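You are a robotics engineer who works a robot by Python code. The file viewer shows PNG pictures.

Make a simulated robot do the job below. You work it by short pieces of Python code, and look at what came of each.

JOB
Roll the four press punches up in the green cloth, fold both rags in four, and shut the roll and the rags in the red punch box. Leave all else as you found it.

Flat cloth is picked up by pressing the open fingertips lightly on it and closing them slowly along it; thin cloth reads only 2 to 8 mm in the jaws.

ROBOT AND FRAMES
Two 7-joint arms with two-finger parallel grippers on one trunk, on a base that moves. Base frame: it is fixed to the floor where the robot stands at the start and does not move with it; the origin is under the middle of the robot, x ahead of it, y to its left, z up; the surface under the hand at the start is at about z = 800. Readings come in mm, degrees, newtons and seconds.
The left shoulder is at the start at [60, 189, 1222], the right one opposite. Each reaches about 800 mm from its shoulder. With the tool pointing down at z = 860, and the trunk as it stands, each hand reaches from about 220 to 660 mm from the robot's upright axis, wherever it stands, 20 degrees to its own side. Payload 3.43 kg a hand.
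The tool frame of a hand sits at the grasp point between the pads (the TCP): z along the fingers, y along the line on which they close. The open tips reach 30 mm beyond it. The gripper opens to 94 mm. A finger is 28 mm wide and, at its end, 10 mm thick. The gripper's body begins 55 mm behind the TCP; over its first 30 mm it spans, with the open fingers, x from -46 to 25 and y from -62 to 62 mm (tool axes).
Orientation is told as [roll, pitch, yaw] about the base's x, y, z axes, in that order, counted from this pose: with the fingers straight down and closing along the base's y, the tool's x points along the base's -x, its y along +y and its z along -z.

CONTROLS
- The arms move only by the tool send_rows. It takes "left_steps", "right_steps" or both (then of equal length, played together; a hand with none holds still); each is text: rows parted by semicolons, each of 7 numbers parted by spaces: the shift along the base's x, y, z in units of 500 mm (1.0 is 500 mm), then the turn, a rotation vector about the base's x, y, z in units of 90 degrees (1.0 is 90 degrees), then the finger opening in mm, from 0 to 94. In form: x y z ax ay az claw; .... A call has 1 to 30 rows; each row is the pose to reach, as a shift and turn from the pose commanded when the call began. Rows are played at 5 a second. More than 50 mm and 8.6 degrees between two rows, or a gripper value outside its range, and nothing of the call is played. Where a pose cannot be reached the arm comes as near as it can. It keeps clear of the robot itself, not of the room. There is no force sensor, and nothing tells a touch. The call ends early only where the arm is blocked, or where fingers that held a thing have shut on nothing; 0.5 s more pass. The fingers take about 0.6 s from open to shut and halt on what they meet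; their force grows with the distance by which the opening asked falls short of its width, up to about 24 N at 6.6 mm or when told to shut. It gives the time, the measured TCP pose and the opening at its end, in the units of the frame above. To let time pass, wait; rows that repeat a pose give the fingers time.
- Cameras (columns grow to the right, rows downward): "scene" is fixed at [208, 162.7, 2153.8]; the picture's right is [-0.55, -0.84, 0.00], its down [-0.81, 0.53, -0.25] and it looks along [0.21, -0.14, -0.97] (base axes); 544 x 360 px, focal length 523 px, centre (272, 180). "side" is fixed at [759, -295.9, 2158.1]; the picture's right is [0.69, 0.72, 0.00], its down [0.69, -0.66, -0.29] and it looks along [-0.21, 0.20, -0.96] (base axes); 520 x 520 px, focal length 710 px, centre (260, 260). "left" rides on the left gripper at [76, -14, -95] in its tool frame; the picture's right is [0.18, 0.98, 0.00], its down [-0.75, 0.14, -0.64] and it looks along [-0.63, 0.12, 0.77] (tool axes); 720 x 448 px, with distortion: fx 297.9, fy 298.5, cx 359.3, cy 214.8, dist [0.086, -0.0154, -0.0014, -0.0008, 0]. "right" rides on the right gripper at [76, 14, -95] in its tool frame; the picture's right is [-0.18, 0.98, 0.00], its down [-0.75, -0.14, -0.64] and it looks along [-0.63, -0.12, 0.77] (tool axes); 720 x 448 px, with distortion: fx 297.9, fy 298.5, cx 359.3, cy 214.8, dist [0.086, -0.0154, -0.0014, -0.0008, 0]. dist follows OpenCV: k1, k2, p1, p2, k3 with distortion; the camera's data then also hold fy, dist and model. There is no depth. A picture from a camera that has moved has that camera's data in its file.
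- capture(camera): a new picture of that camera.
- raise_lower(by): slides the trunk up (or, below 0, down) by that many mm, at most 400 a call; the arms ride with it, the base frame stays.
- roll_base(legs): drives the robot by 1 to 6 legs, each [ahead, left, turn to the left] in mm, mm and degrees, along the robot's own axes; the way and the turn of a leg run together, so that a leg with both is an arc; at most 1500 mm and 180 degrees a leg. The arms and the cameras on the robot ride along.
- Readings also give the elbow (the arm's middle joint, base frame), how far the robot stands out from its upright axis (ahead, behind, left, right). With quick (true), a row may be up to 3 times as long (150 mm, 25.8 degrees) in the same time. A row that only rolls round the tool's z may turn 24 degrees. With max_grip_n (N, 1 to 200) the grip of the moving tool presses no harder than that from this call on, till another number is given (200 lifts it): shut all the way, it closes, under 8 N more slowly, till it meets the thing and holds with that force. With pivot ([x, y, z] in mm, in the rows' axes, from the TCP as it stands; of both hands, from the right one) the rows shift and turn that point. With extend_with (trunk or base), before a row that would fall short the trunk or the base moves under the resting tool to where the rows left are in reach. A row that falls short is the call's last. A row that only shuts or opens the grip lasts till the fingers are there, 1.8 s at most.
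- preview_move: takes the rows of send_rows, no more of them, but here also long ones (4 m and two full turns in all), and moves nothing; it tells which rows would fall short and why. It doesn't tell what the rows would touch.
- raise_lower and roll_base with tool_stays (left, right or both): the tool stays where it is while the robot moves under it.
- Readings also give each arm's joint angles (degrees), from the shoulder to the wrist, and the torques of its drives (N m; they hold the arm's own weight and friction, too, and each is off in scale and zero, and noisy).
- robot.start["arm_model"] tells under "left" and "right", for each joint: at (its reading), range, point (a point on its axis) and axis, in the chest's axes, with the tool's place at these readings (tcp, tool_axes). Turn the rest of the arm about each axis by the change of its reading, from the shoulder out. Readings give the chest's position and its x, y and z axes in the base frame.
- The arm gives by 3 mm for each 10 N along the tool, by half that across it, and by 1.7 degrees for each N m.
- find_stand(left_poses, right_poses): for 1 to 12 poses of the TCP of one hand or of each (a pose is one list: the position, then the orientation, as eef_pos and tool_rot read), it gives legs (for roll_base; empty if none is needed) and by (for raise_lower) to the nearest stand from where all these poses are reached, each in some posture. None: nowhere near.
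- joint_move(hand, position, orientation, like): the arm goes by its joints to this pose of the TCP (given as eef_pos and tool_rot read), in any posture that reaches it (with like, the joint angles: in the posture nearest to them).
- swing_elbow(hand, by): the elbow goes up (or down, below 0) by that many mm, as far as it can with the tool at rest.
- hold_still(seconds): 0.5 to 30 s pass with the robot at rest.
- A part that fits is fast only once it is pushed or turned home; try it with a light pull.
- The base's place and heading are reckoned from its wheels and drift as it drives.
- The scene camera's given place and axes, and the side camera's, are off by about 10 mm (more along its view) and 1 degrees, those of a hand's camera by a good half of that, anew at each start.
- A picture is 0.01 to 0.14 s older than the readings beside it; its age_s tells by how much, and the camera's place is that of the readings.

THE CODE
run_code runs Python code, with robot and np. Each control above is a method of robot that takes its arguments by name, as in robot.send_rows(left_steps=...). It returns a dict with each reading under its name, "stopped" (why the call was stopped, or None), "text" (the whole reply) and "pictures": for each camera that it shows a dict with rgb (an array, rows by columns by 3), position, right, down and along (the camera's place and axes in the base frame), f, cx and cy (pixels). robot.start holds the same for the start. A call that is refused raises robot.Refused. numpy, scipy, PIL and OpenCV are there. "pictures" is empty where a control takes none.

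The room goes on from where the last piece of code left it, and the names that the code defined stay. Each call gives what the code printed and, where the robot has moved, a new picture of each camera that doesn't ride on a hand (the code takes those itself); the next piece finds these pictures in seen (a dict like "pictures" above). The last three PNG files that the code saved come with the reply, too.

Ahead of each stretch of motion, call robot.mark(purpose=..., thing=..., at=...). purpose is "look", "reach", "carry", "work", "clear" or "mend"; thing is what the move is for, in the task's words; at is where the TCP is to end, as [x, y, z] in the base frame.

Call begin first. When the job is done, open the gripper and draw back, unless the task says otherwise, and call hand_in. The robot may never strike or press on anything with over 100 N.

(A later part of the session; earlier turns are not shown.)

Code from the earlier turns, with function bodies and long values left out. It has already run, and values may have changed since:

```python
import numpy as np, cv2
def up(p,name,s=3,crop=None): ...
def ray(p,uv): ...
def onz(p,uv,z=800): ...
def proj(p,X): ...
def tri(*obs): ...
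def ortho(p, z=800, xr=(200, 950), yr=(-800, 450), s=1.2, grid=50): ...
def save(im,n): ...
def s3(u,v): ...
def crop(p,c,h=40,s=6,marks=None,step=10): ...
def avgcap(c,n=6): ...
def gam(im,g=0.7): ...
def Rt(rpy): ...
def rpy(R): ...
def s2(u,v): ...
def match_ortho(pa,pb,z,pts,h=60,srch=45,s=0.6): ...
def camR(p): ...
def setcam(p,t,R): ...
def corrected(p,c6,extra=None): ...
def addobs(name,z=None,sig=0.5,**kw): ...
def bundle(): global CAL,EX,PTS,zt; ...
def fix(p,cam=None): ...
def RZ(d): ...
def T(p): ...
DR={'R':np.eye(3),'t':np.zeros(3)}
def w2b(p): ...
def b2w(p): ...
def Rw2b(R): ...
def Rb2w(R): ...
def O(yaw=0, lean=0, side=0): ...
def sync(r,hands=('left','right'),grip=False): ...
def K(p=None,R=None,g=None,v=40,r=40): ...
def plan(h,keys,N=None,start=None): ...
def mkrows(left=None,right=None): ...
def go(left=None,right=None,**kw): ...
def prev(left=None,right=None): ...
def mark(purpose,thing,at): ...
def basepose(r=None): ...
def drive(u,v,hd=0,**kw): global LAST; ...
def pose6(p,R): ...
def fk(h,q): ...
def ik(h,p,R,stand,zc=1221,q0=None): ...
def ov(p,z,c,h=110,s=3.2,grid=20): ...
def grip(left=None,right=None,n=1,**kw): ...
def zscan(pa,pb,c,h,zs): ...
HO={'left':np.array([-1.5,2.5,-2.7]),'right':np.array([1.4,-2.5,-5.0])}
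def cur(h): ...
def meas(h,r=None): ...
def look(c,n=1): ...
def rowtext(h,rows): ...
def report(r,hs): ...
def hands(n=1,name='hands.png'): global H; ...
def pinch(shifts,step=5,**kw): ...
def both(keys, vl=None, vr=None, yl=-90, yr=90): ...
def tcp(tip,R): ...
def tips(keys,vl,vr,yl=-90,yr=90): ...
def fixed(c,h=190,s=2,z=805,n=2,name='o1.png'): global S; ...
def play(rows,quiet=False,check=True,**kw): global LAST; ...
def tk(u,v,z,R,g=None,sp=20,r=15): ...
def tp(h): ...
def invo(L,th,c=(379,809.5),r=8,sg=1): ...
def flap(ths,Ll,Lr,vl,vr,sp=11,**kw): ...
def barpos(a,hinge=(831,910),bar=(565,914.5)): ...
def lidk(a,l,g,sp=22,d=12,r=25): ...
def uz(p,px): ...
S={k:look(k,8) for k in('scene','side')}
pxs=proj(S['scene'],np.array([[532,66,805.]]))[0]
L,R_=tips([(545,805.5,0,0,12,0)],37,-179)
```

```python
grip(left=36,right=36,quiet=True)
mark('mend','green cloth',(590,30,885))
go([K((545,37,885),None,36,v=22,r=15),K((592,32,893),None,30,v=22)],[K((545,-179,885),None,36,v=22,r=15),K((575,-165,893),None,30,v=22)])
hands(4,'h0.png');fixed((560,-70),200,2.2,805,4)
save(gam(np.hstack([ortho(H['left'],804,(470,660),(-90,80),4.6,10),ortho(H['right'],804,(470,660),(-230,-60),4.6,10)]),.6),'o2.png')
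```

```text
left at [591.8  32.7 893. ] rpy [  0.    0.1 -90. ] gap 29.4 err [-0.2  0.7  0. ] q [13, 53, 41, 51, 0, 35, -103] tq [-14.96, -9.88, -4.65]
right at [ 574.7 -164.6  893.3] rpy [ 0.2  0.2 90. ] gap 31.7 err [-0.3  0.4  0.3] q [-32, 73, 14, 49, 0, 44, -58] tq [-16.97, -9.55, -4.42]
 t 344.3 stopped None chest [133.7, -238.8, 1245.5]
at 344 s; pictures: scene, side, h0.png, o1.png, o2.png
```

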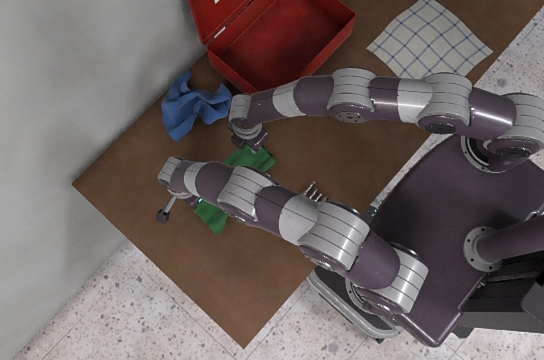

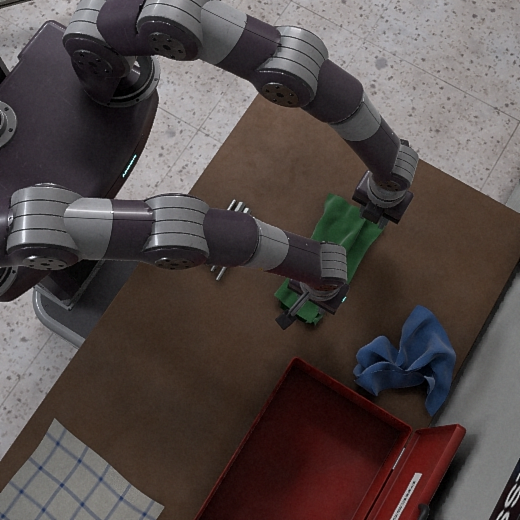

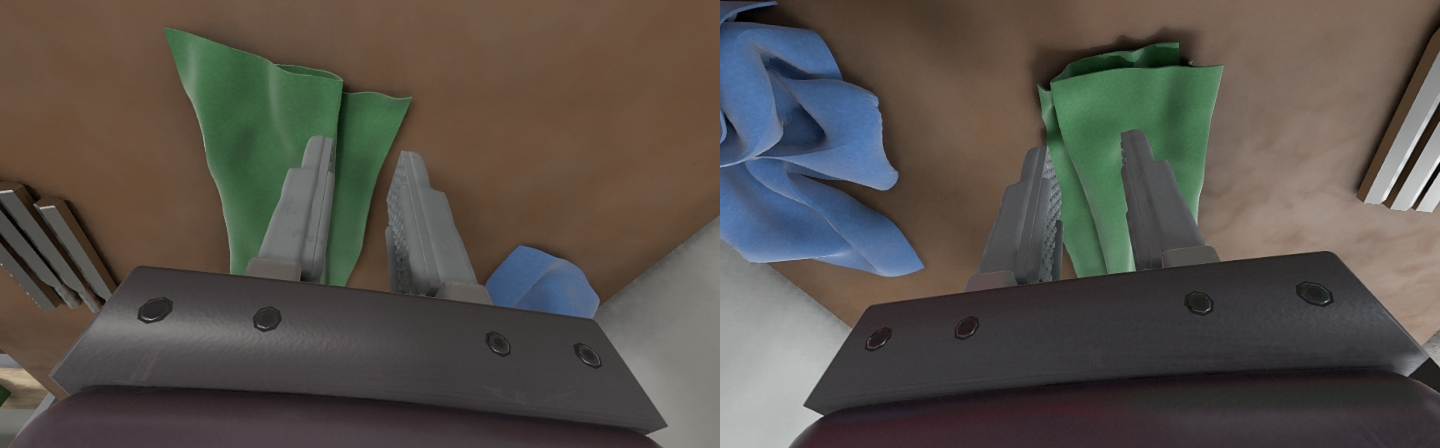

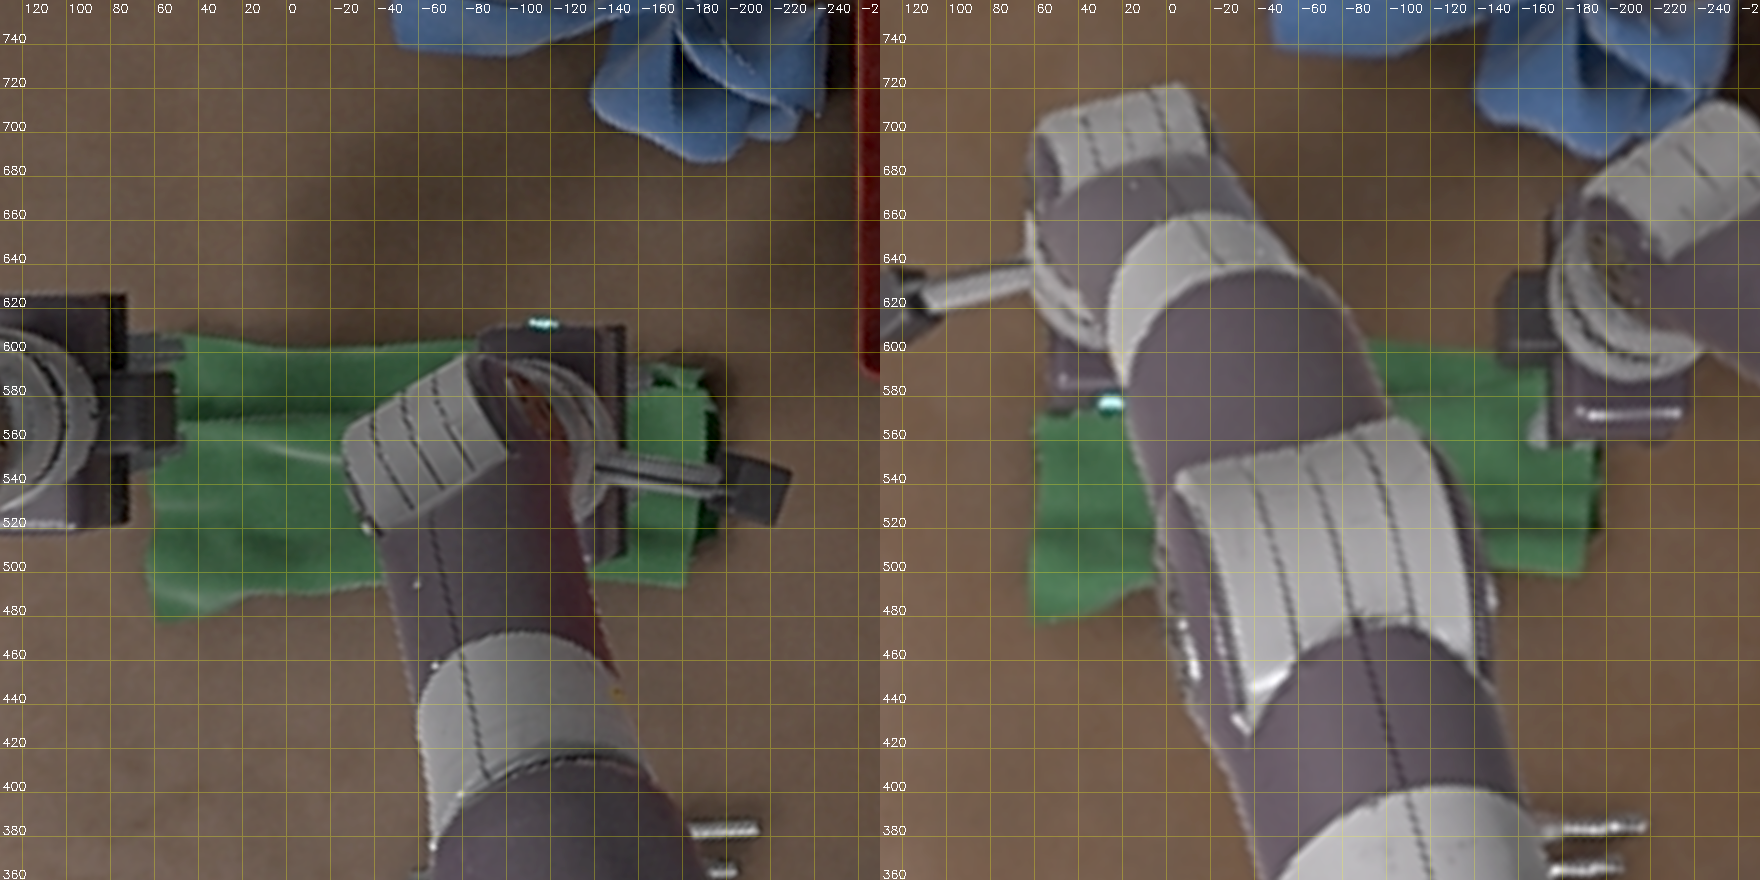

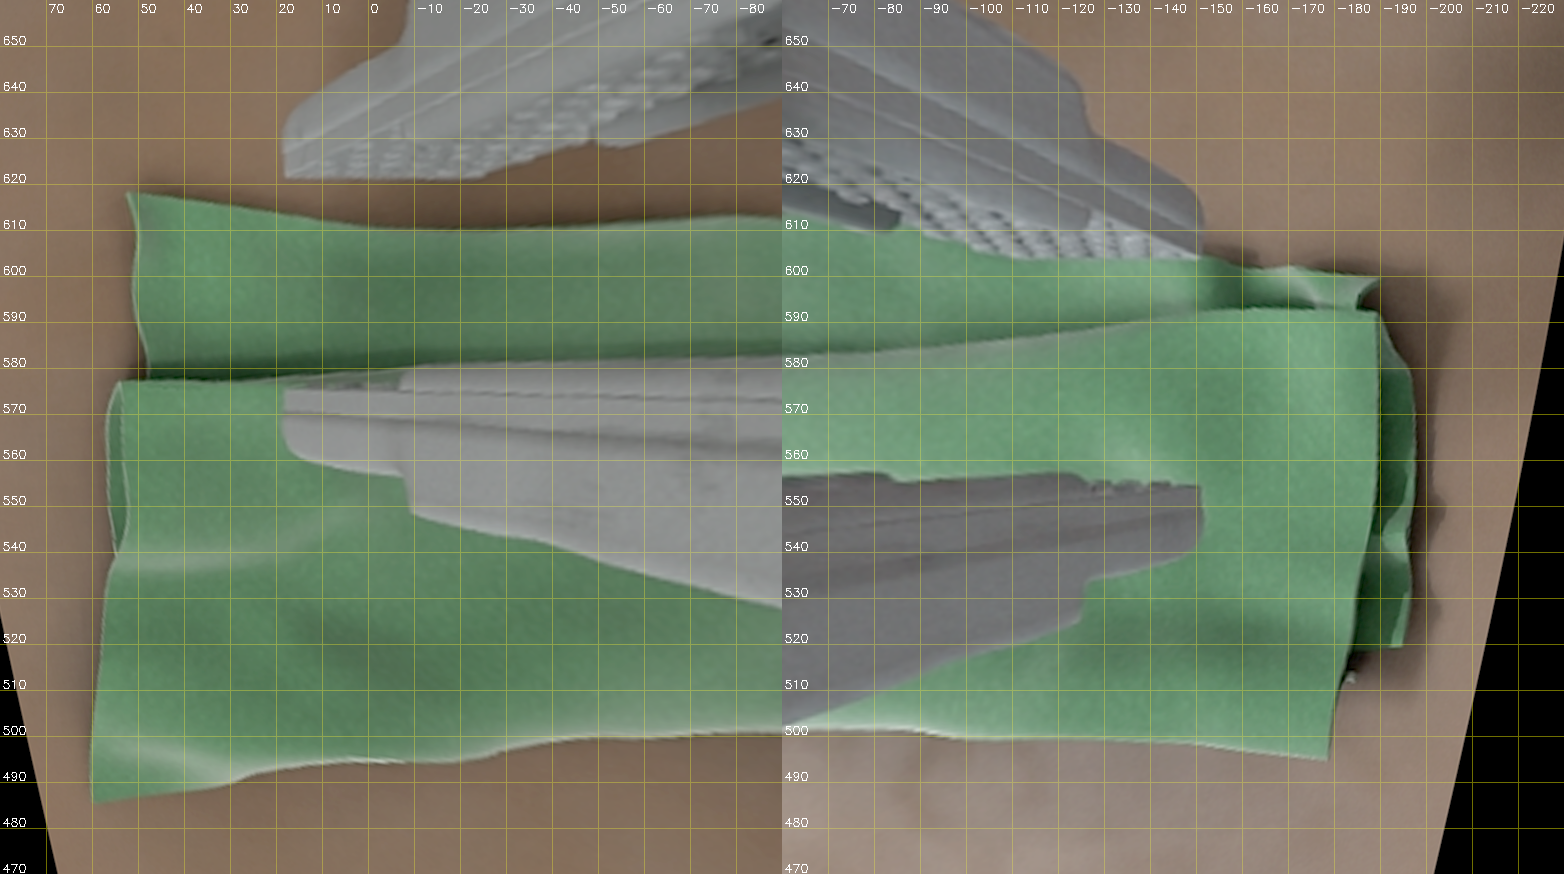

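```python
mark('mend','green cloth',(506,44,830))
go([K((506,44,862),O(-86),25,v=28,r=14),K((506,44,830),v=9)],[K((503,-163,862),O(88,2.5),24,v=28,r=14),K((503,-163,830.6),v=9)])
hands(1,'h1.png')
pinch({'left':(0,0,0),'right':(2,0,0)},step=5)
hands(2,'h0.png')
```

```text
left at [506.3  44.9 833.1] rpy [  0.6  -0.2 -86. ] gap 23.4 err [0.3 0.9 3.1] q [18, 50, 52, 59, 1, 18, -104] tq [-10.65, -6.13, -2.16]
right at [ 502.3 -163.   832.3] rpy [-2.5  0.  88.1] gap 25.6 err [-0.7  0.   1.7] q [-38, 69, 24, 59, -4, 25, -47] tq [-14.72, -7.52, -2.64]
 t 346.4 stopped None chest [132.0, -239.9, 1245.6]
left at [506.8  45.1 833.3] rpy [  0.3   0.  -85.9] gap 8.3 err [0.8 1.1 3.3] q [18, 50, 52, 59, 0, 19, -103] tq [-10.65, -5.75, -2.48]
right at [ 504.2 -162.2  833.3] rpy [-2.6  0.  88. ] gap 4.8 err [-0.8  0.8  2.7] q [-38, 70, 24, 59, -4, 26, -47] tq [-13.1, -7.13, -2.79]
 t 353.4 stopped None chest [131.7, -239.6, 1245.5]
at 353 s; pictures: scene, side, h1.png, h0.png
```

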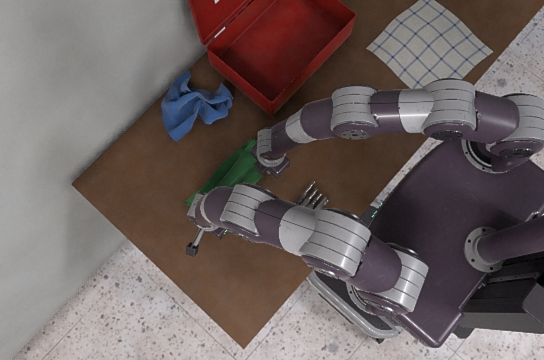

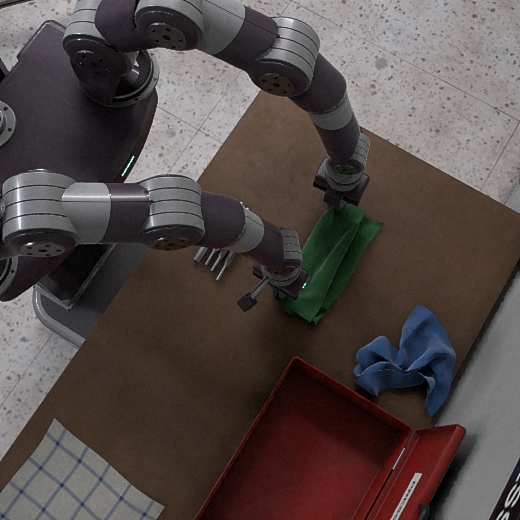

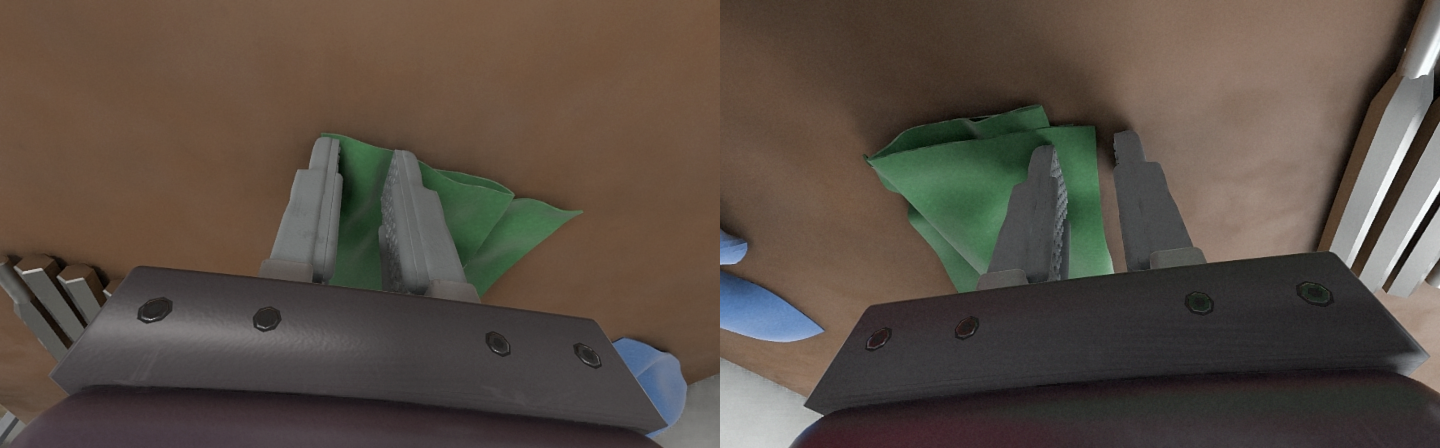

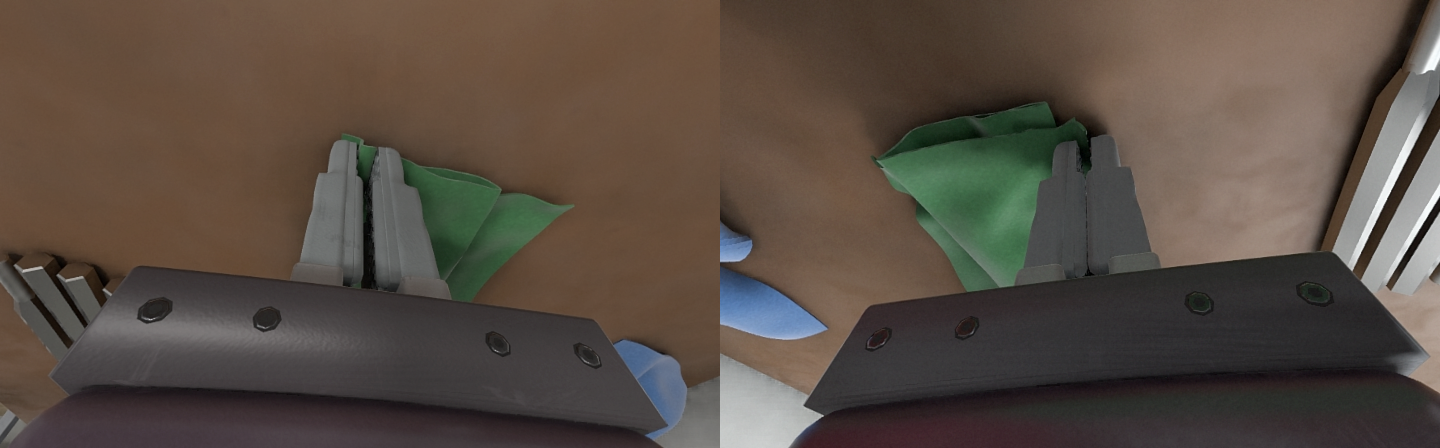

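```python
mark('mend','green cloth',(500,47,960))
go([K((506,46,870),v=14,r=10),K((500,48,965),O(-90),v=22)],[K((505,-164,870),v=14,r=10),K((500,-166,965),O(90),v=22)])
hands(2,'h0.png');fixed((520,-70),200,2.2,850,3)
save(np.hstack([gam(crop(H['left'],(380,130),(110,110),4),.65),gam(crop(H['right'],(350,130),(110,110),4),.65)]),'o2.png')
```

```text
left at [499.5  48.4 964.6] rpy [ -0.1  -0.1 -90. ] gap 8.0 err [-0.5  0.4 -0.4] q [18, 24, 55, 74, 0, 28, -108] tq [-12.33, -10.09, -3.9]
right at [ 499.5 -165.2  966.3] rpy [-0.2  0.3 89.8] gap 1.9 err [-0.5  0.8  1.3] q [-37, 47, 27, 71, -1, 35, -52] tq [-14.29, -9.08, -3.74]
 t 355.7 stopped None chest [132.9, -239.3, 1247.0]
at 356 s; pictures: scene, side, h0.png, o1.png, o2.png
```

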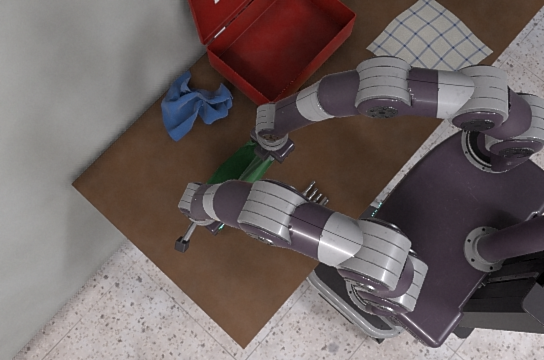

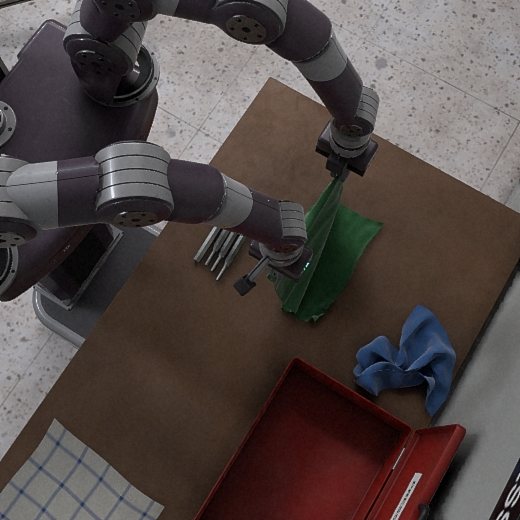

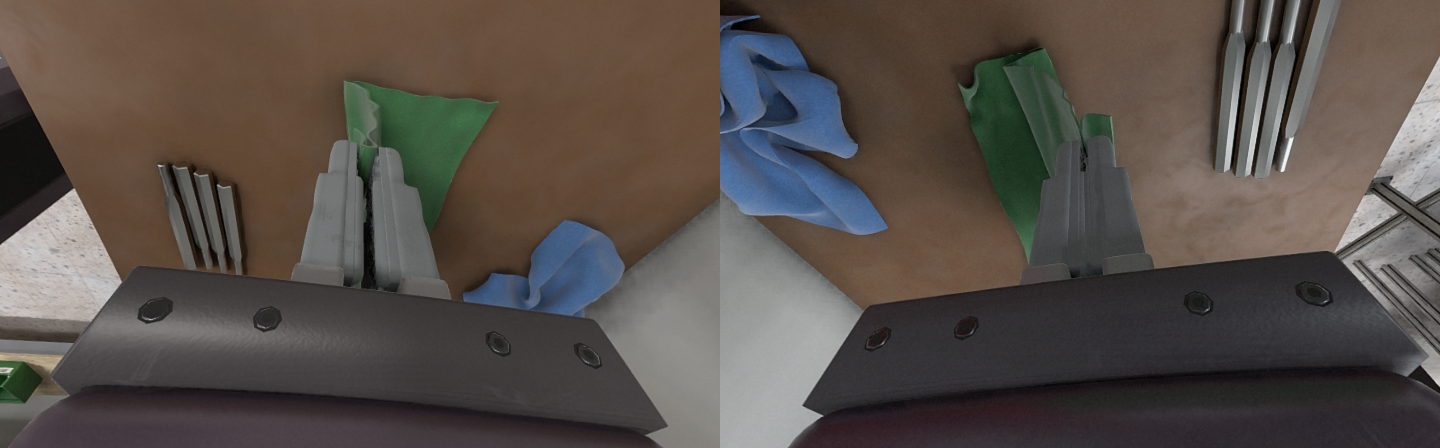

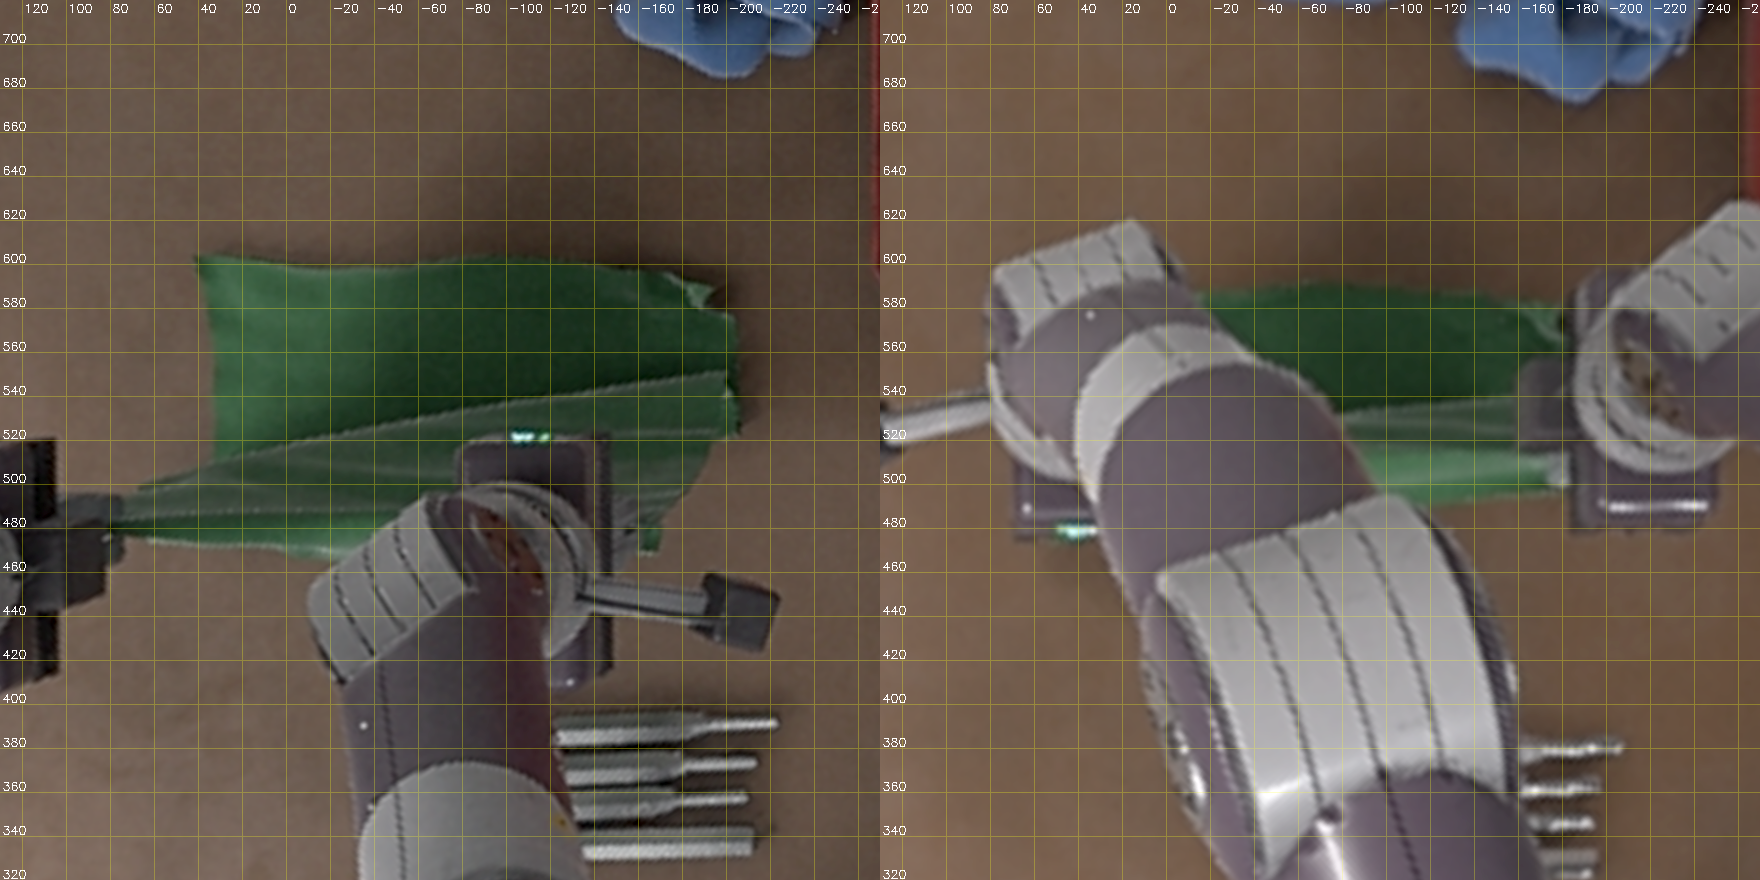

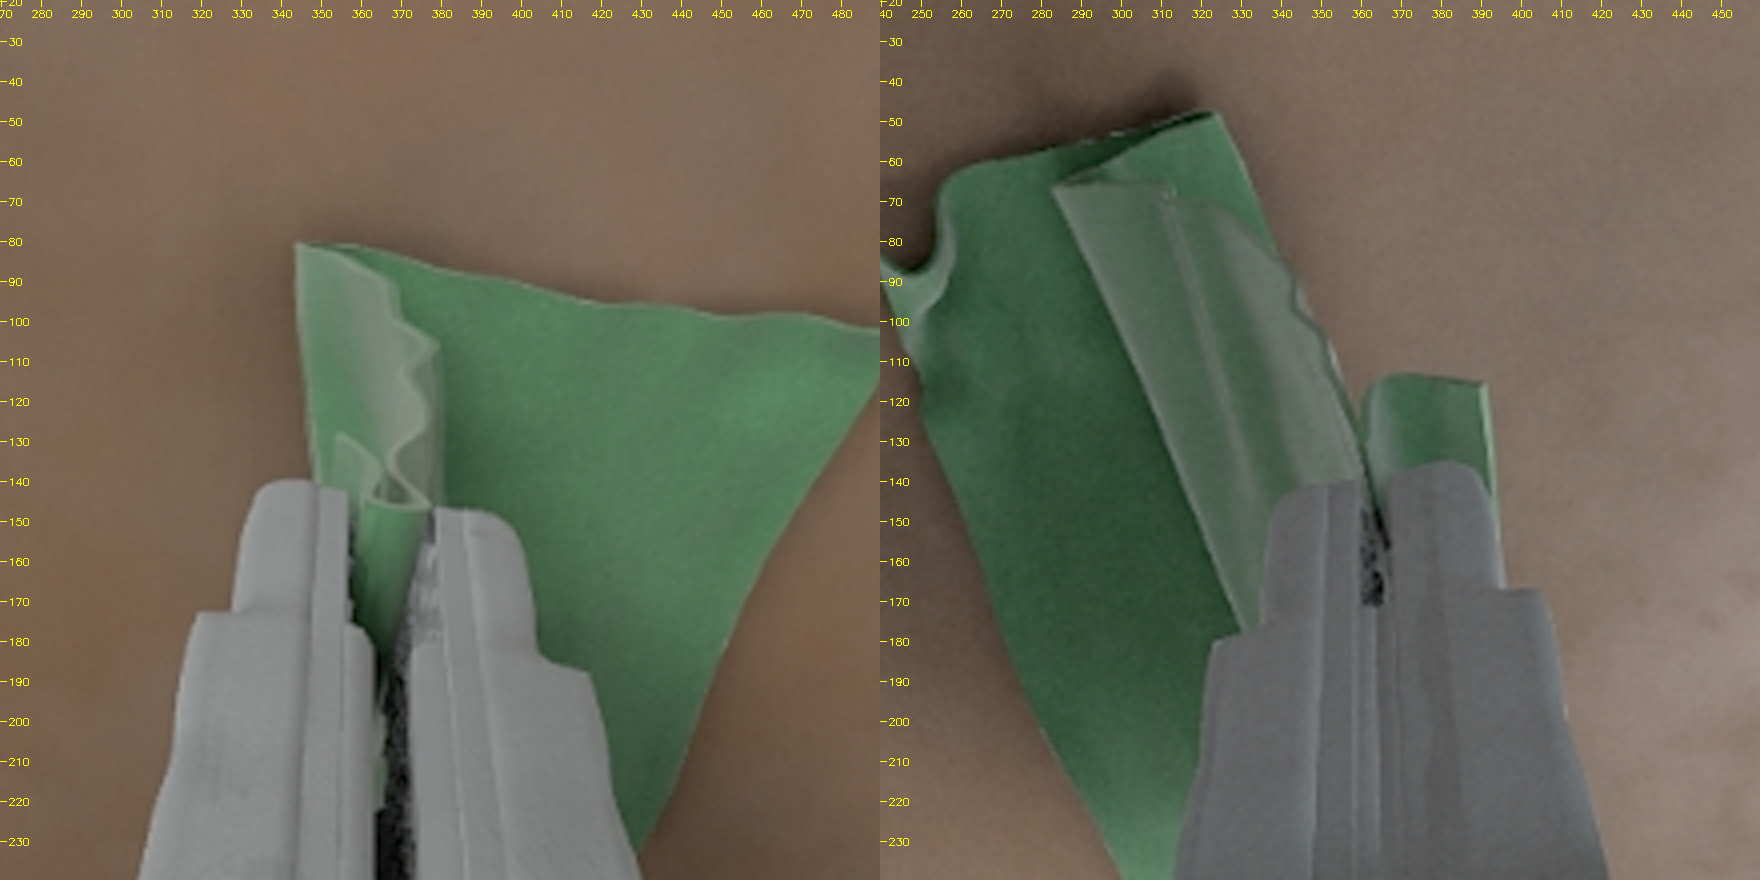

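```python
L,R_=tips([(455,1030,6,0,26,40),(405,1100,12,0,22,0)],48,-170)
mark('mend','green cloth',(660,48,836))
prev(L,R_)
go(L,R_)
hands(1,'h0.png');fixed((460,-70),200,2.2,810,1)
```

```text
10 rows: every row is in reach
left at [ 398.3   47.9 1129.3] rpy [ 12.1  -0.2 -90. ] gap 8.0 err [-0.5 -0.1 -0. ] q [28, -19, 49, 112, 13, 28, -129] tq [-5.54, -9.18, -5.76]
right at [ 397.7 -169.4 1130.7] rpy [-12.2  -0.1  90. ] gap 1.9 err [-1.   0.6  1.4] q [-51, 7, 34, 98, -16, 35, -26] tq [-8.23, -7.52, -3.24]
 t 358.9 stopped None chest [131.7, -239.7, 1250.0]
at 360 s; pictures: scene, side, h0.png, o1.png
```

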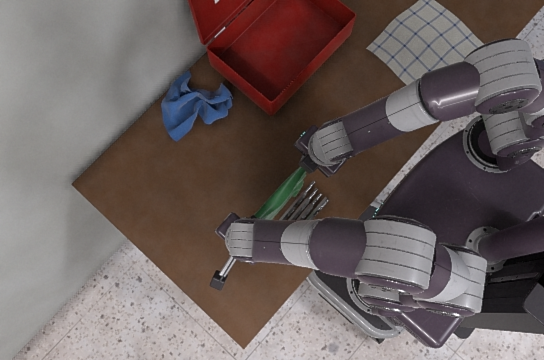

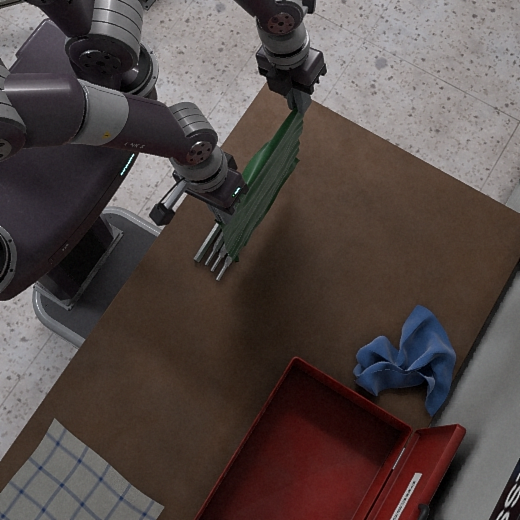

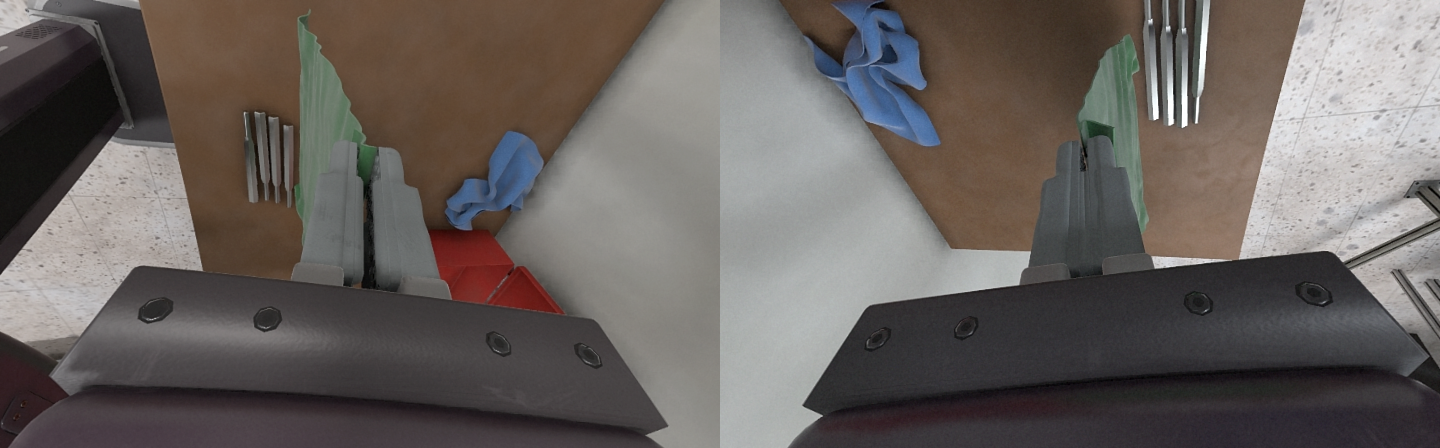

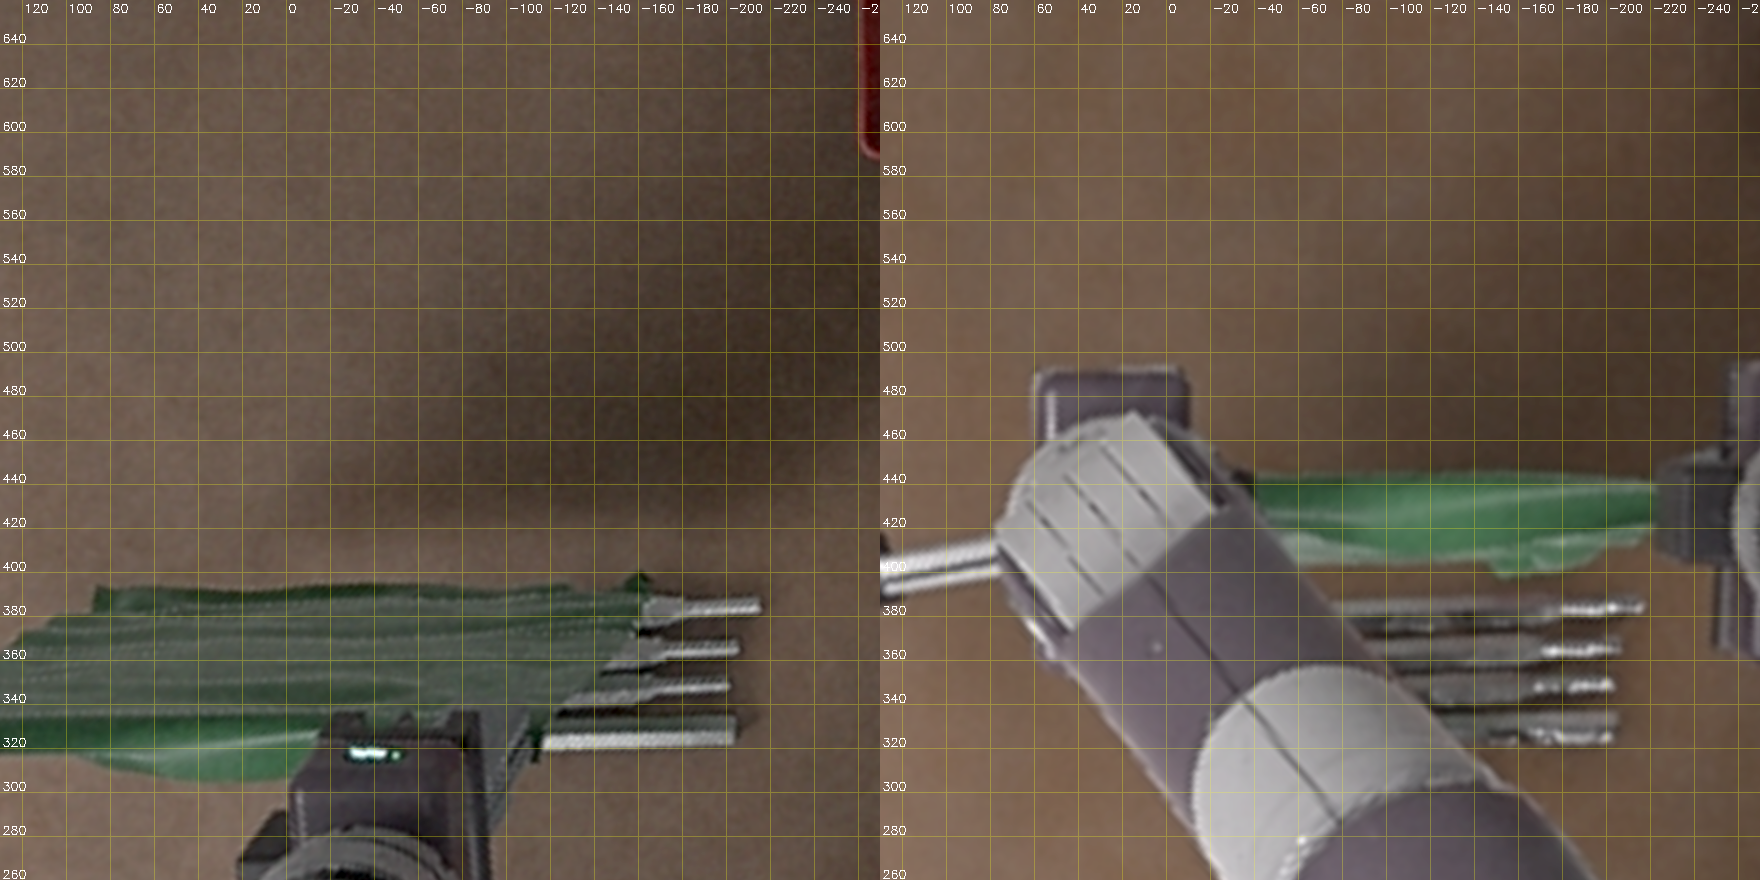

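```python
import time, inspect
fixed((520,-250),h=420,s=1,z=803,n=2,name='o1.png')
hands(1)
save(np.hstack([cv2.resize(gam(S['side']['rgb']),None,fx=1.5,fy=1.5,interpolation=cv2.INTER_CUBIC)[:780],cv2.resize(gam(S['scene']['rgb']),(1179,780),interpolation=cv2.INTER_CUBIC)]),'raw.png')
print(tp('left'),tp('right'),basepose(),HO,DR)
```

```text
[ 405.   48. 1100.] [ 405. -170. 1100.] (array([  72.5, -260.2]), np.float64(-0.15000000000000036)) {'left': array([-1.5,  2.5, -2.7]), 'right': array([ 1.4, -2.5, -5. ])} {'R': array([[1., 0., 0.],
       [0., 1., 0.],
       [0., 0., 1.]]), 't': array([ -4.5, -10.3,   0. ])}
at 360 s; pictures: o1.png, hands.png, raw.png
```

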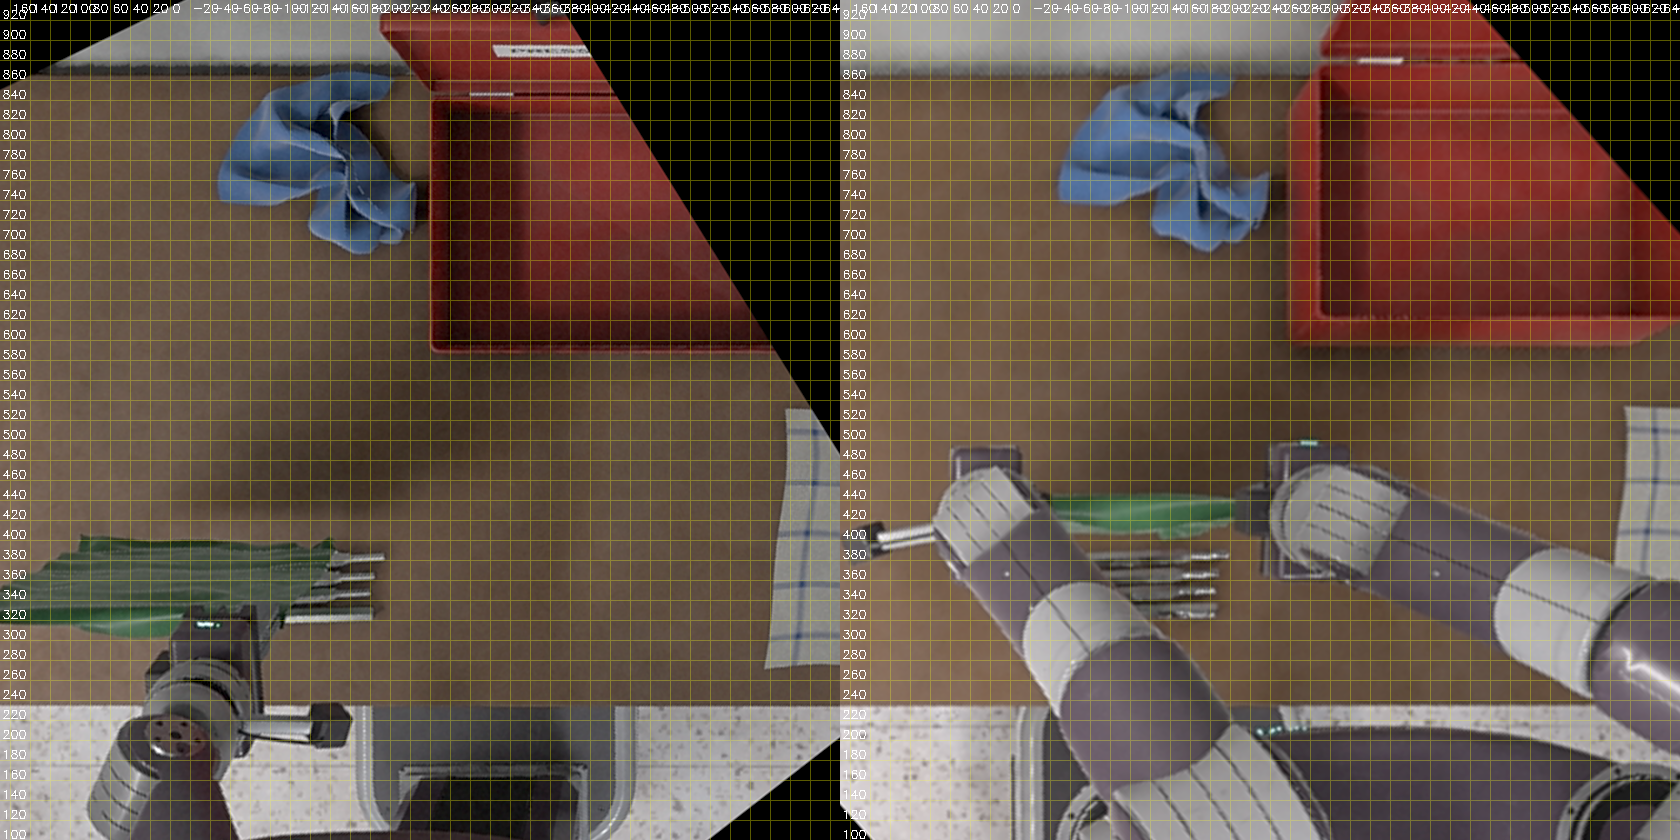

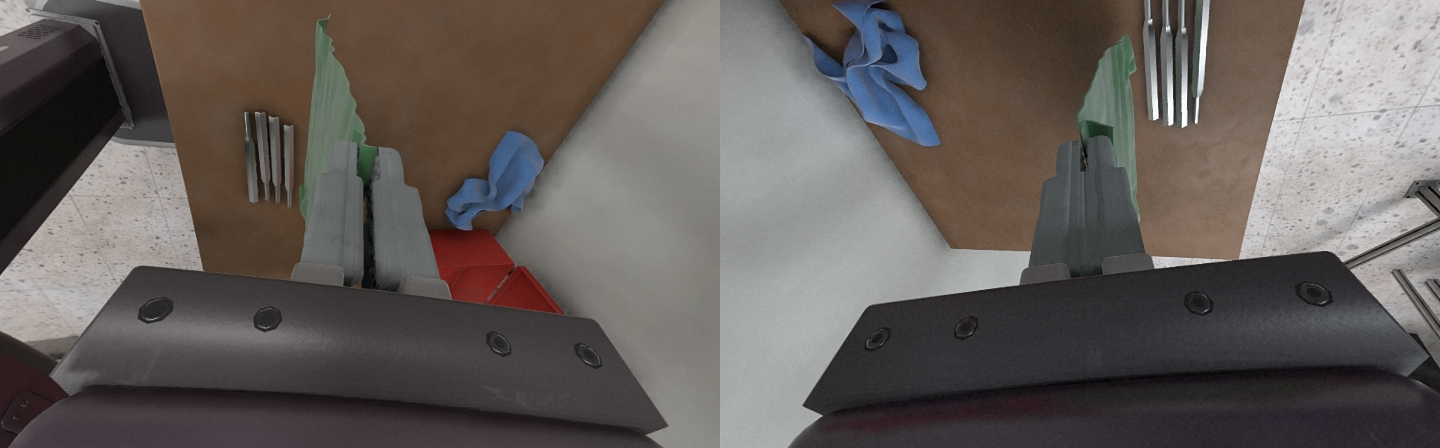

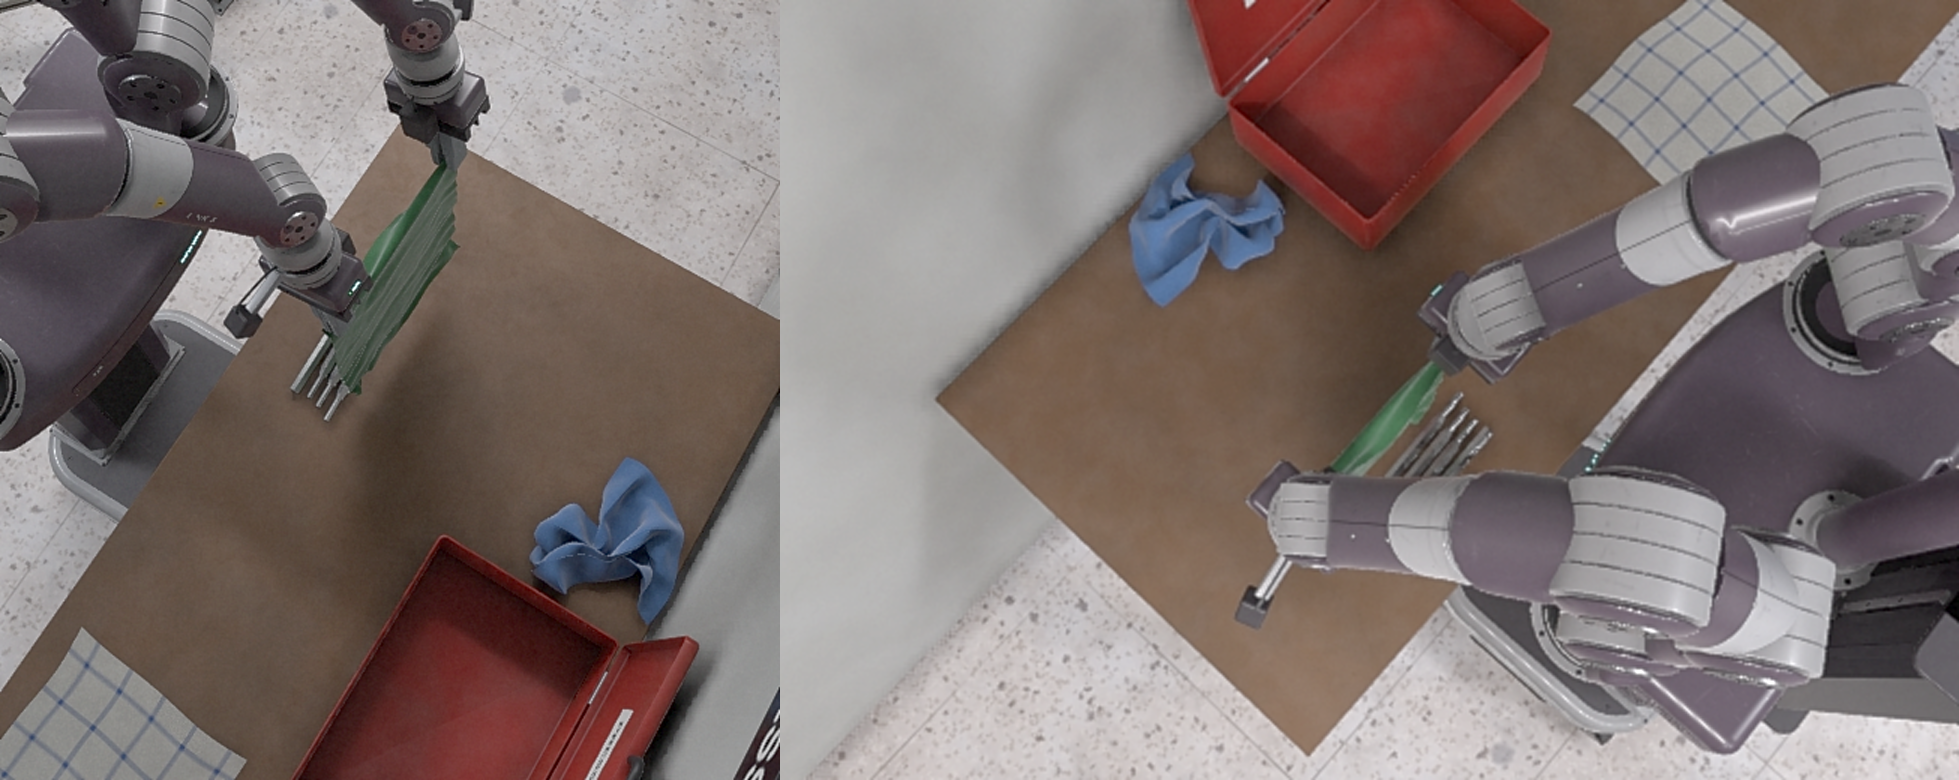

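```python
keys=[(399,1074,12,0,20,10),(442,1047,13,0,20,25),(518,973,15,0,26,40),(596,888,18,0,26,40),(648,830,20,0,20,20),(666,809,20,0,12,5)]
L,R=tips(keys,48,-170)
r=prev(L,R)
if 'every row is in reach' in r['text']:
    mark('mend','green cloth',tcp((666,-170,809),O(90,20)))
    go(L,R)
    fixed((520,-70),h=220,s=2,z=803,n=2,name='o1.png')
    hands(1)
```

```text
20 rows: every row is in reach
left at [655.2  48.6 836.5] rpy [ 20.    0.  -90.1] gap 8.0 err [-0.5  0.6 -0.7] q [15, 68, 34, 47, 23, 13, -127] tq [-16.91, -9.96, -5.1]
right at [ 655.1 -169.   838.6] rpy [-20.1   0.1  90.2] gap 1.9 err [-0.6  1.   1.4] q [-31, 90, 12, 31, -20, 32, -43] tq [-15.67, -9.19, -4.42]
 t 365.0 stopped None chest [133.7, -238.9, 1249.1]
at 365 s; pictures: scene, side, o1.png, hands.png
```

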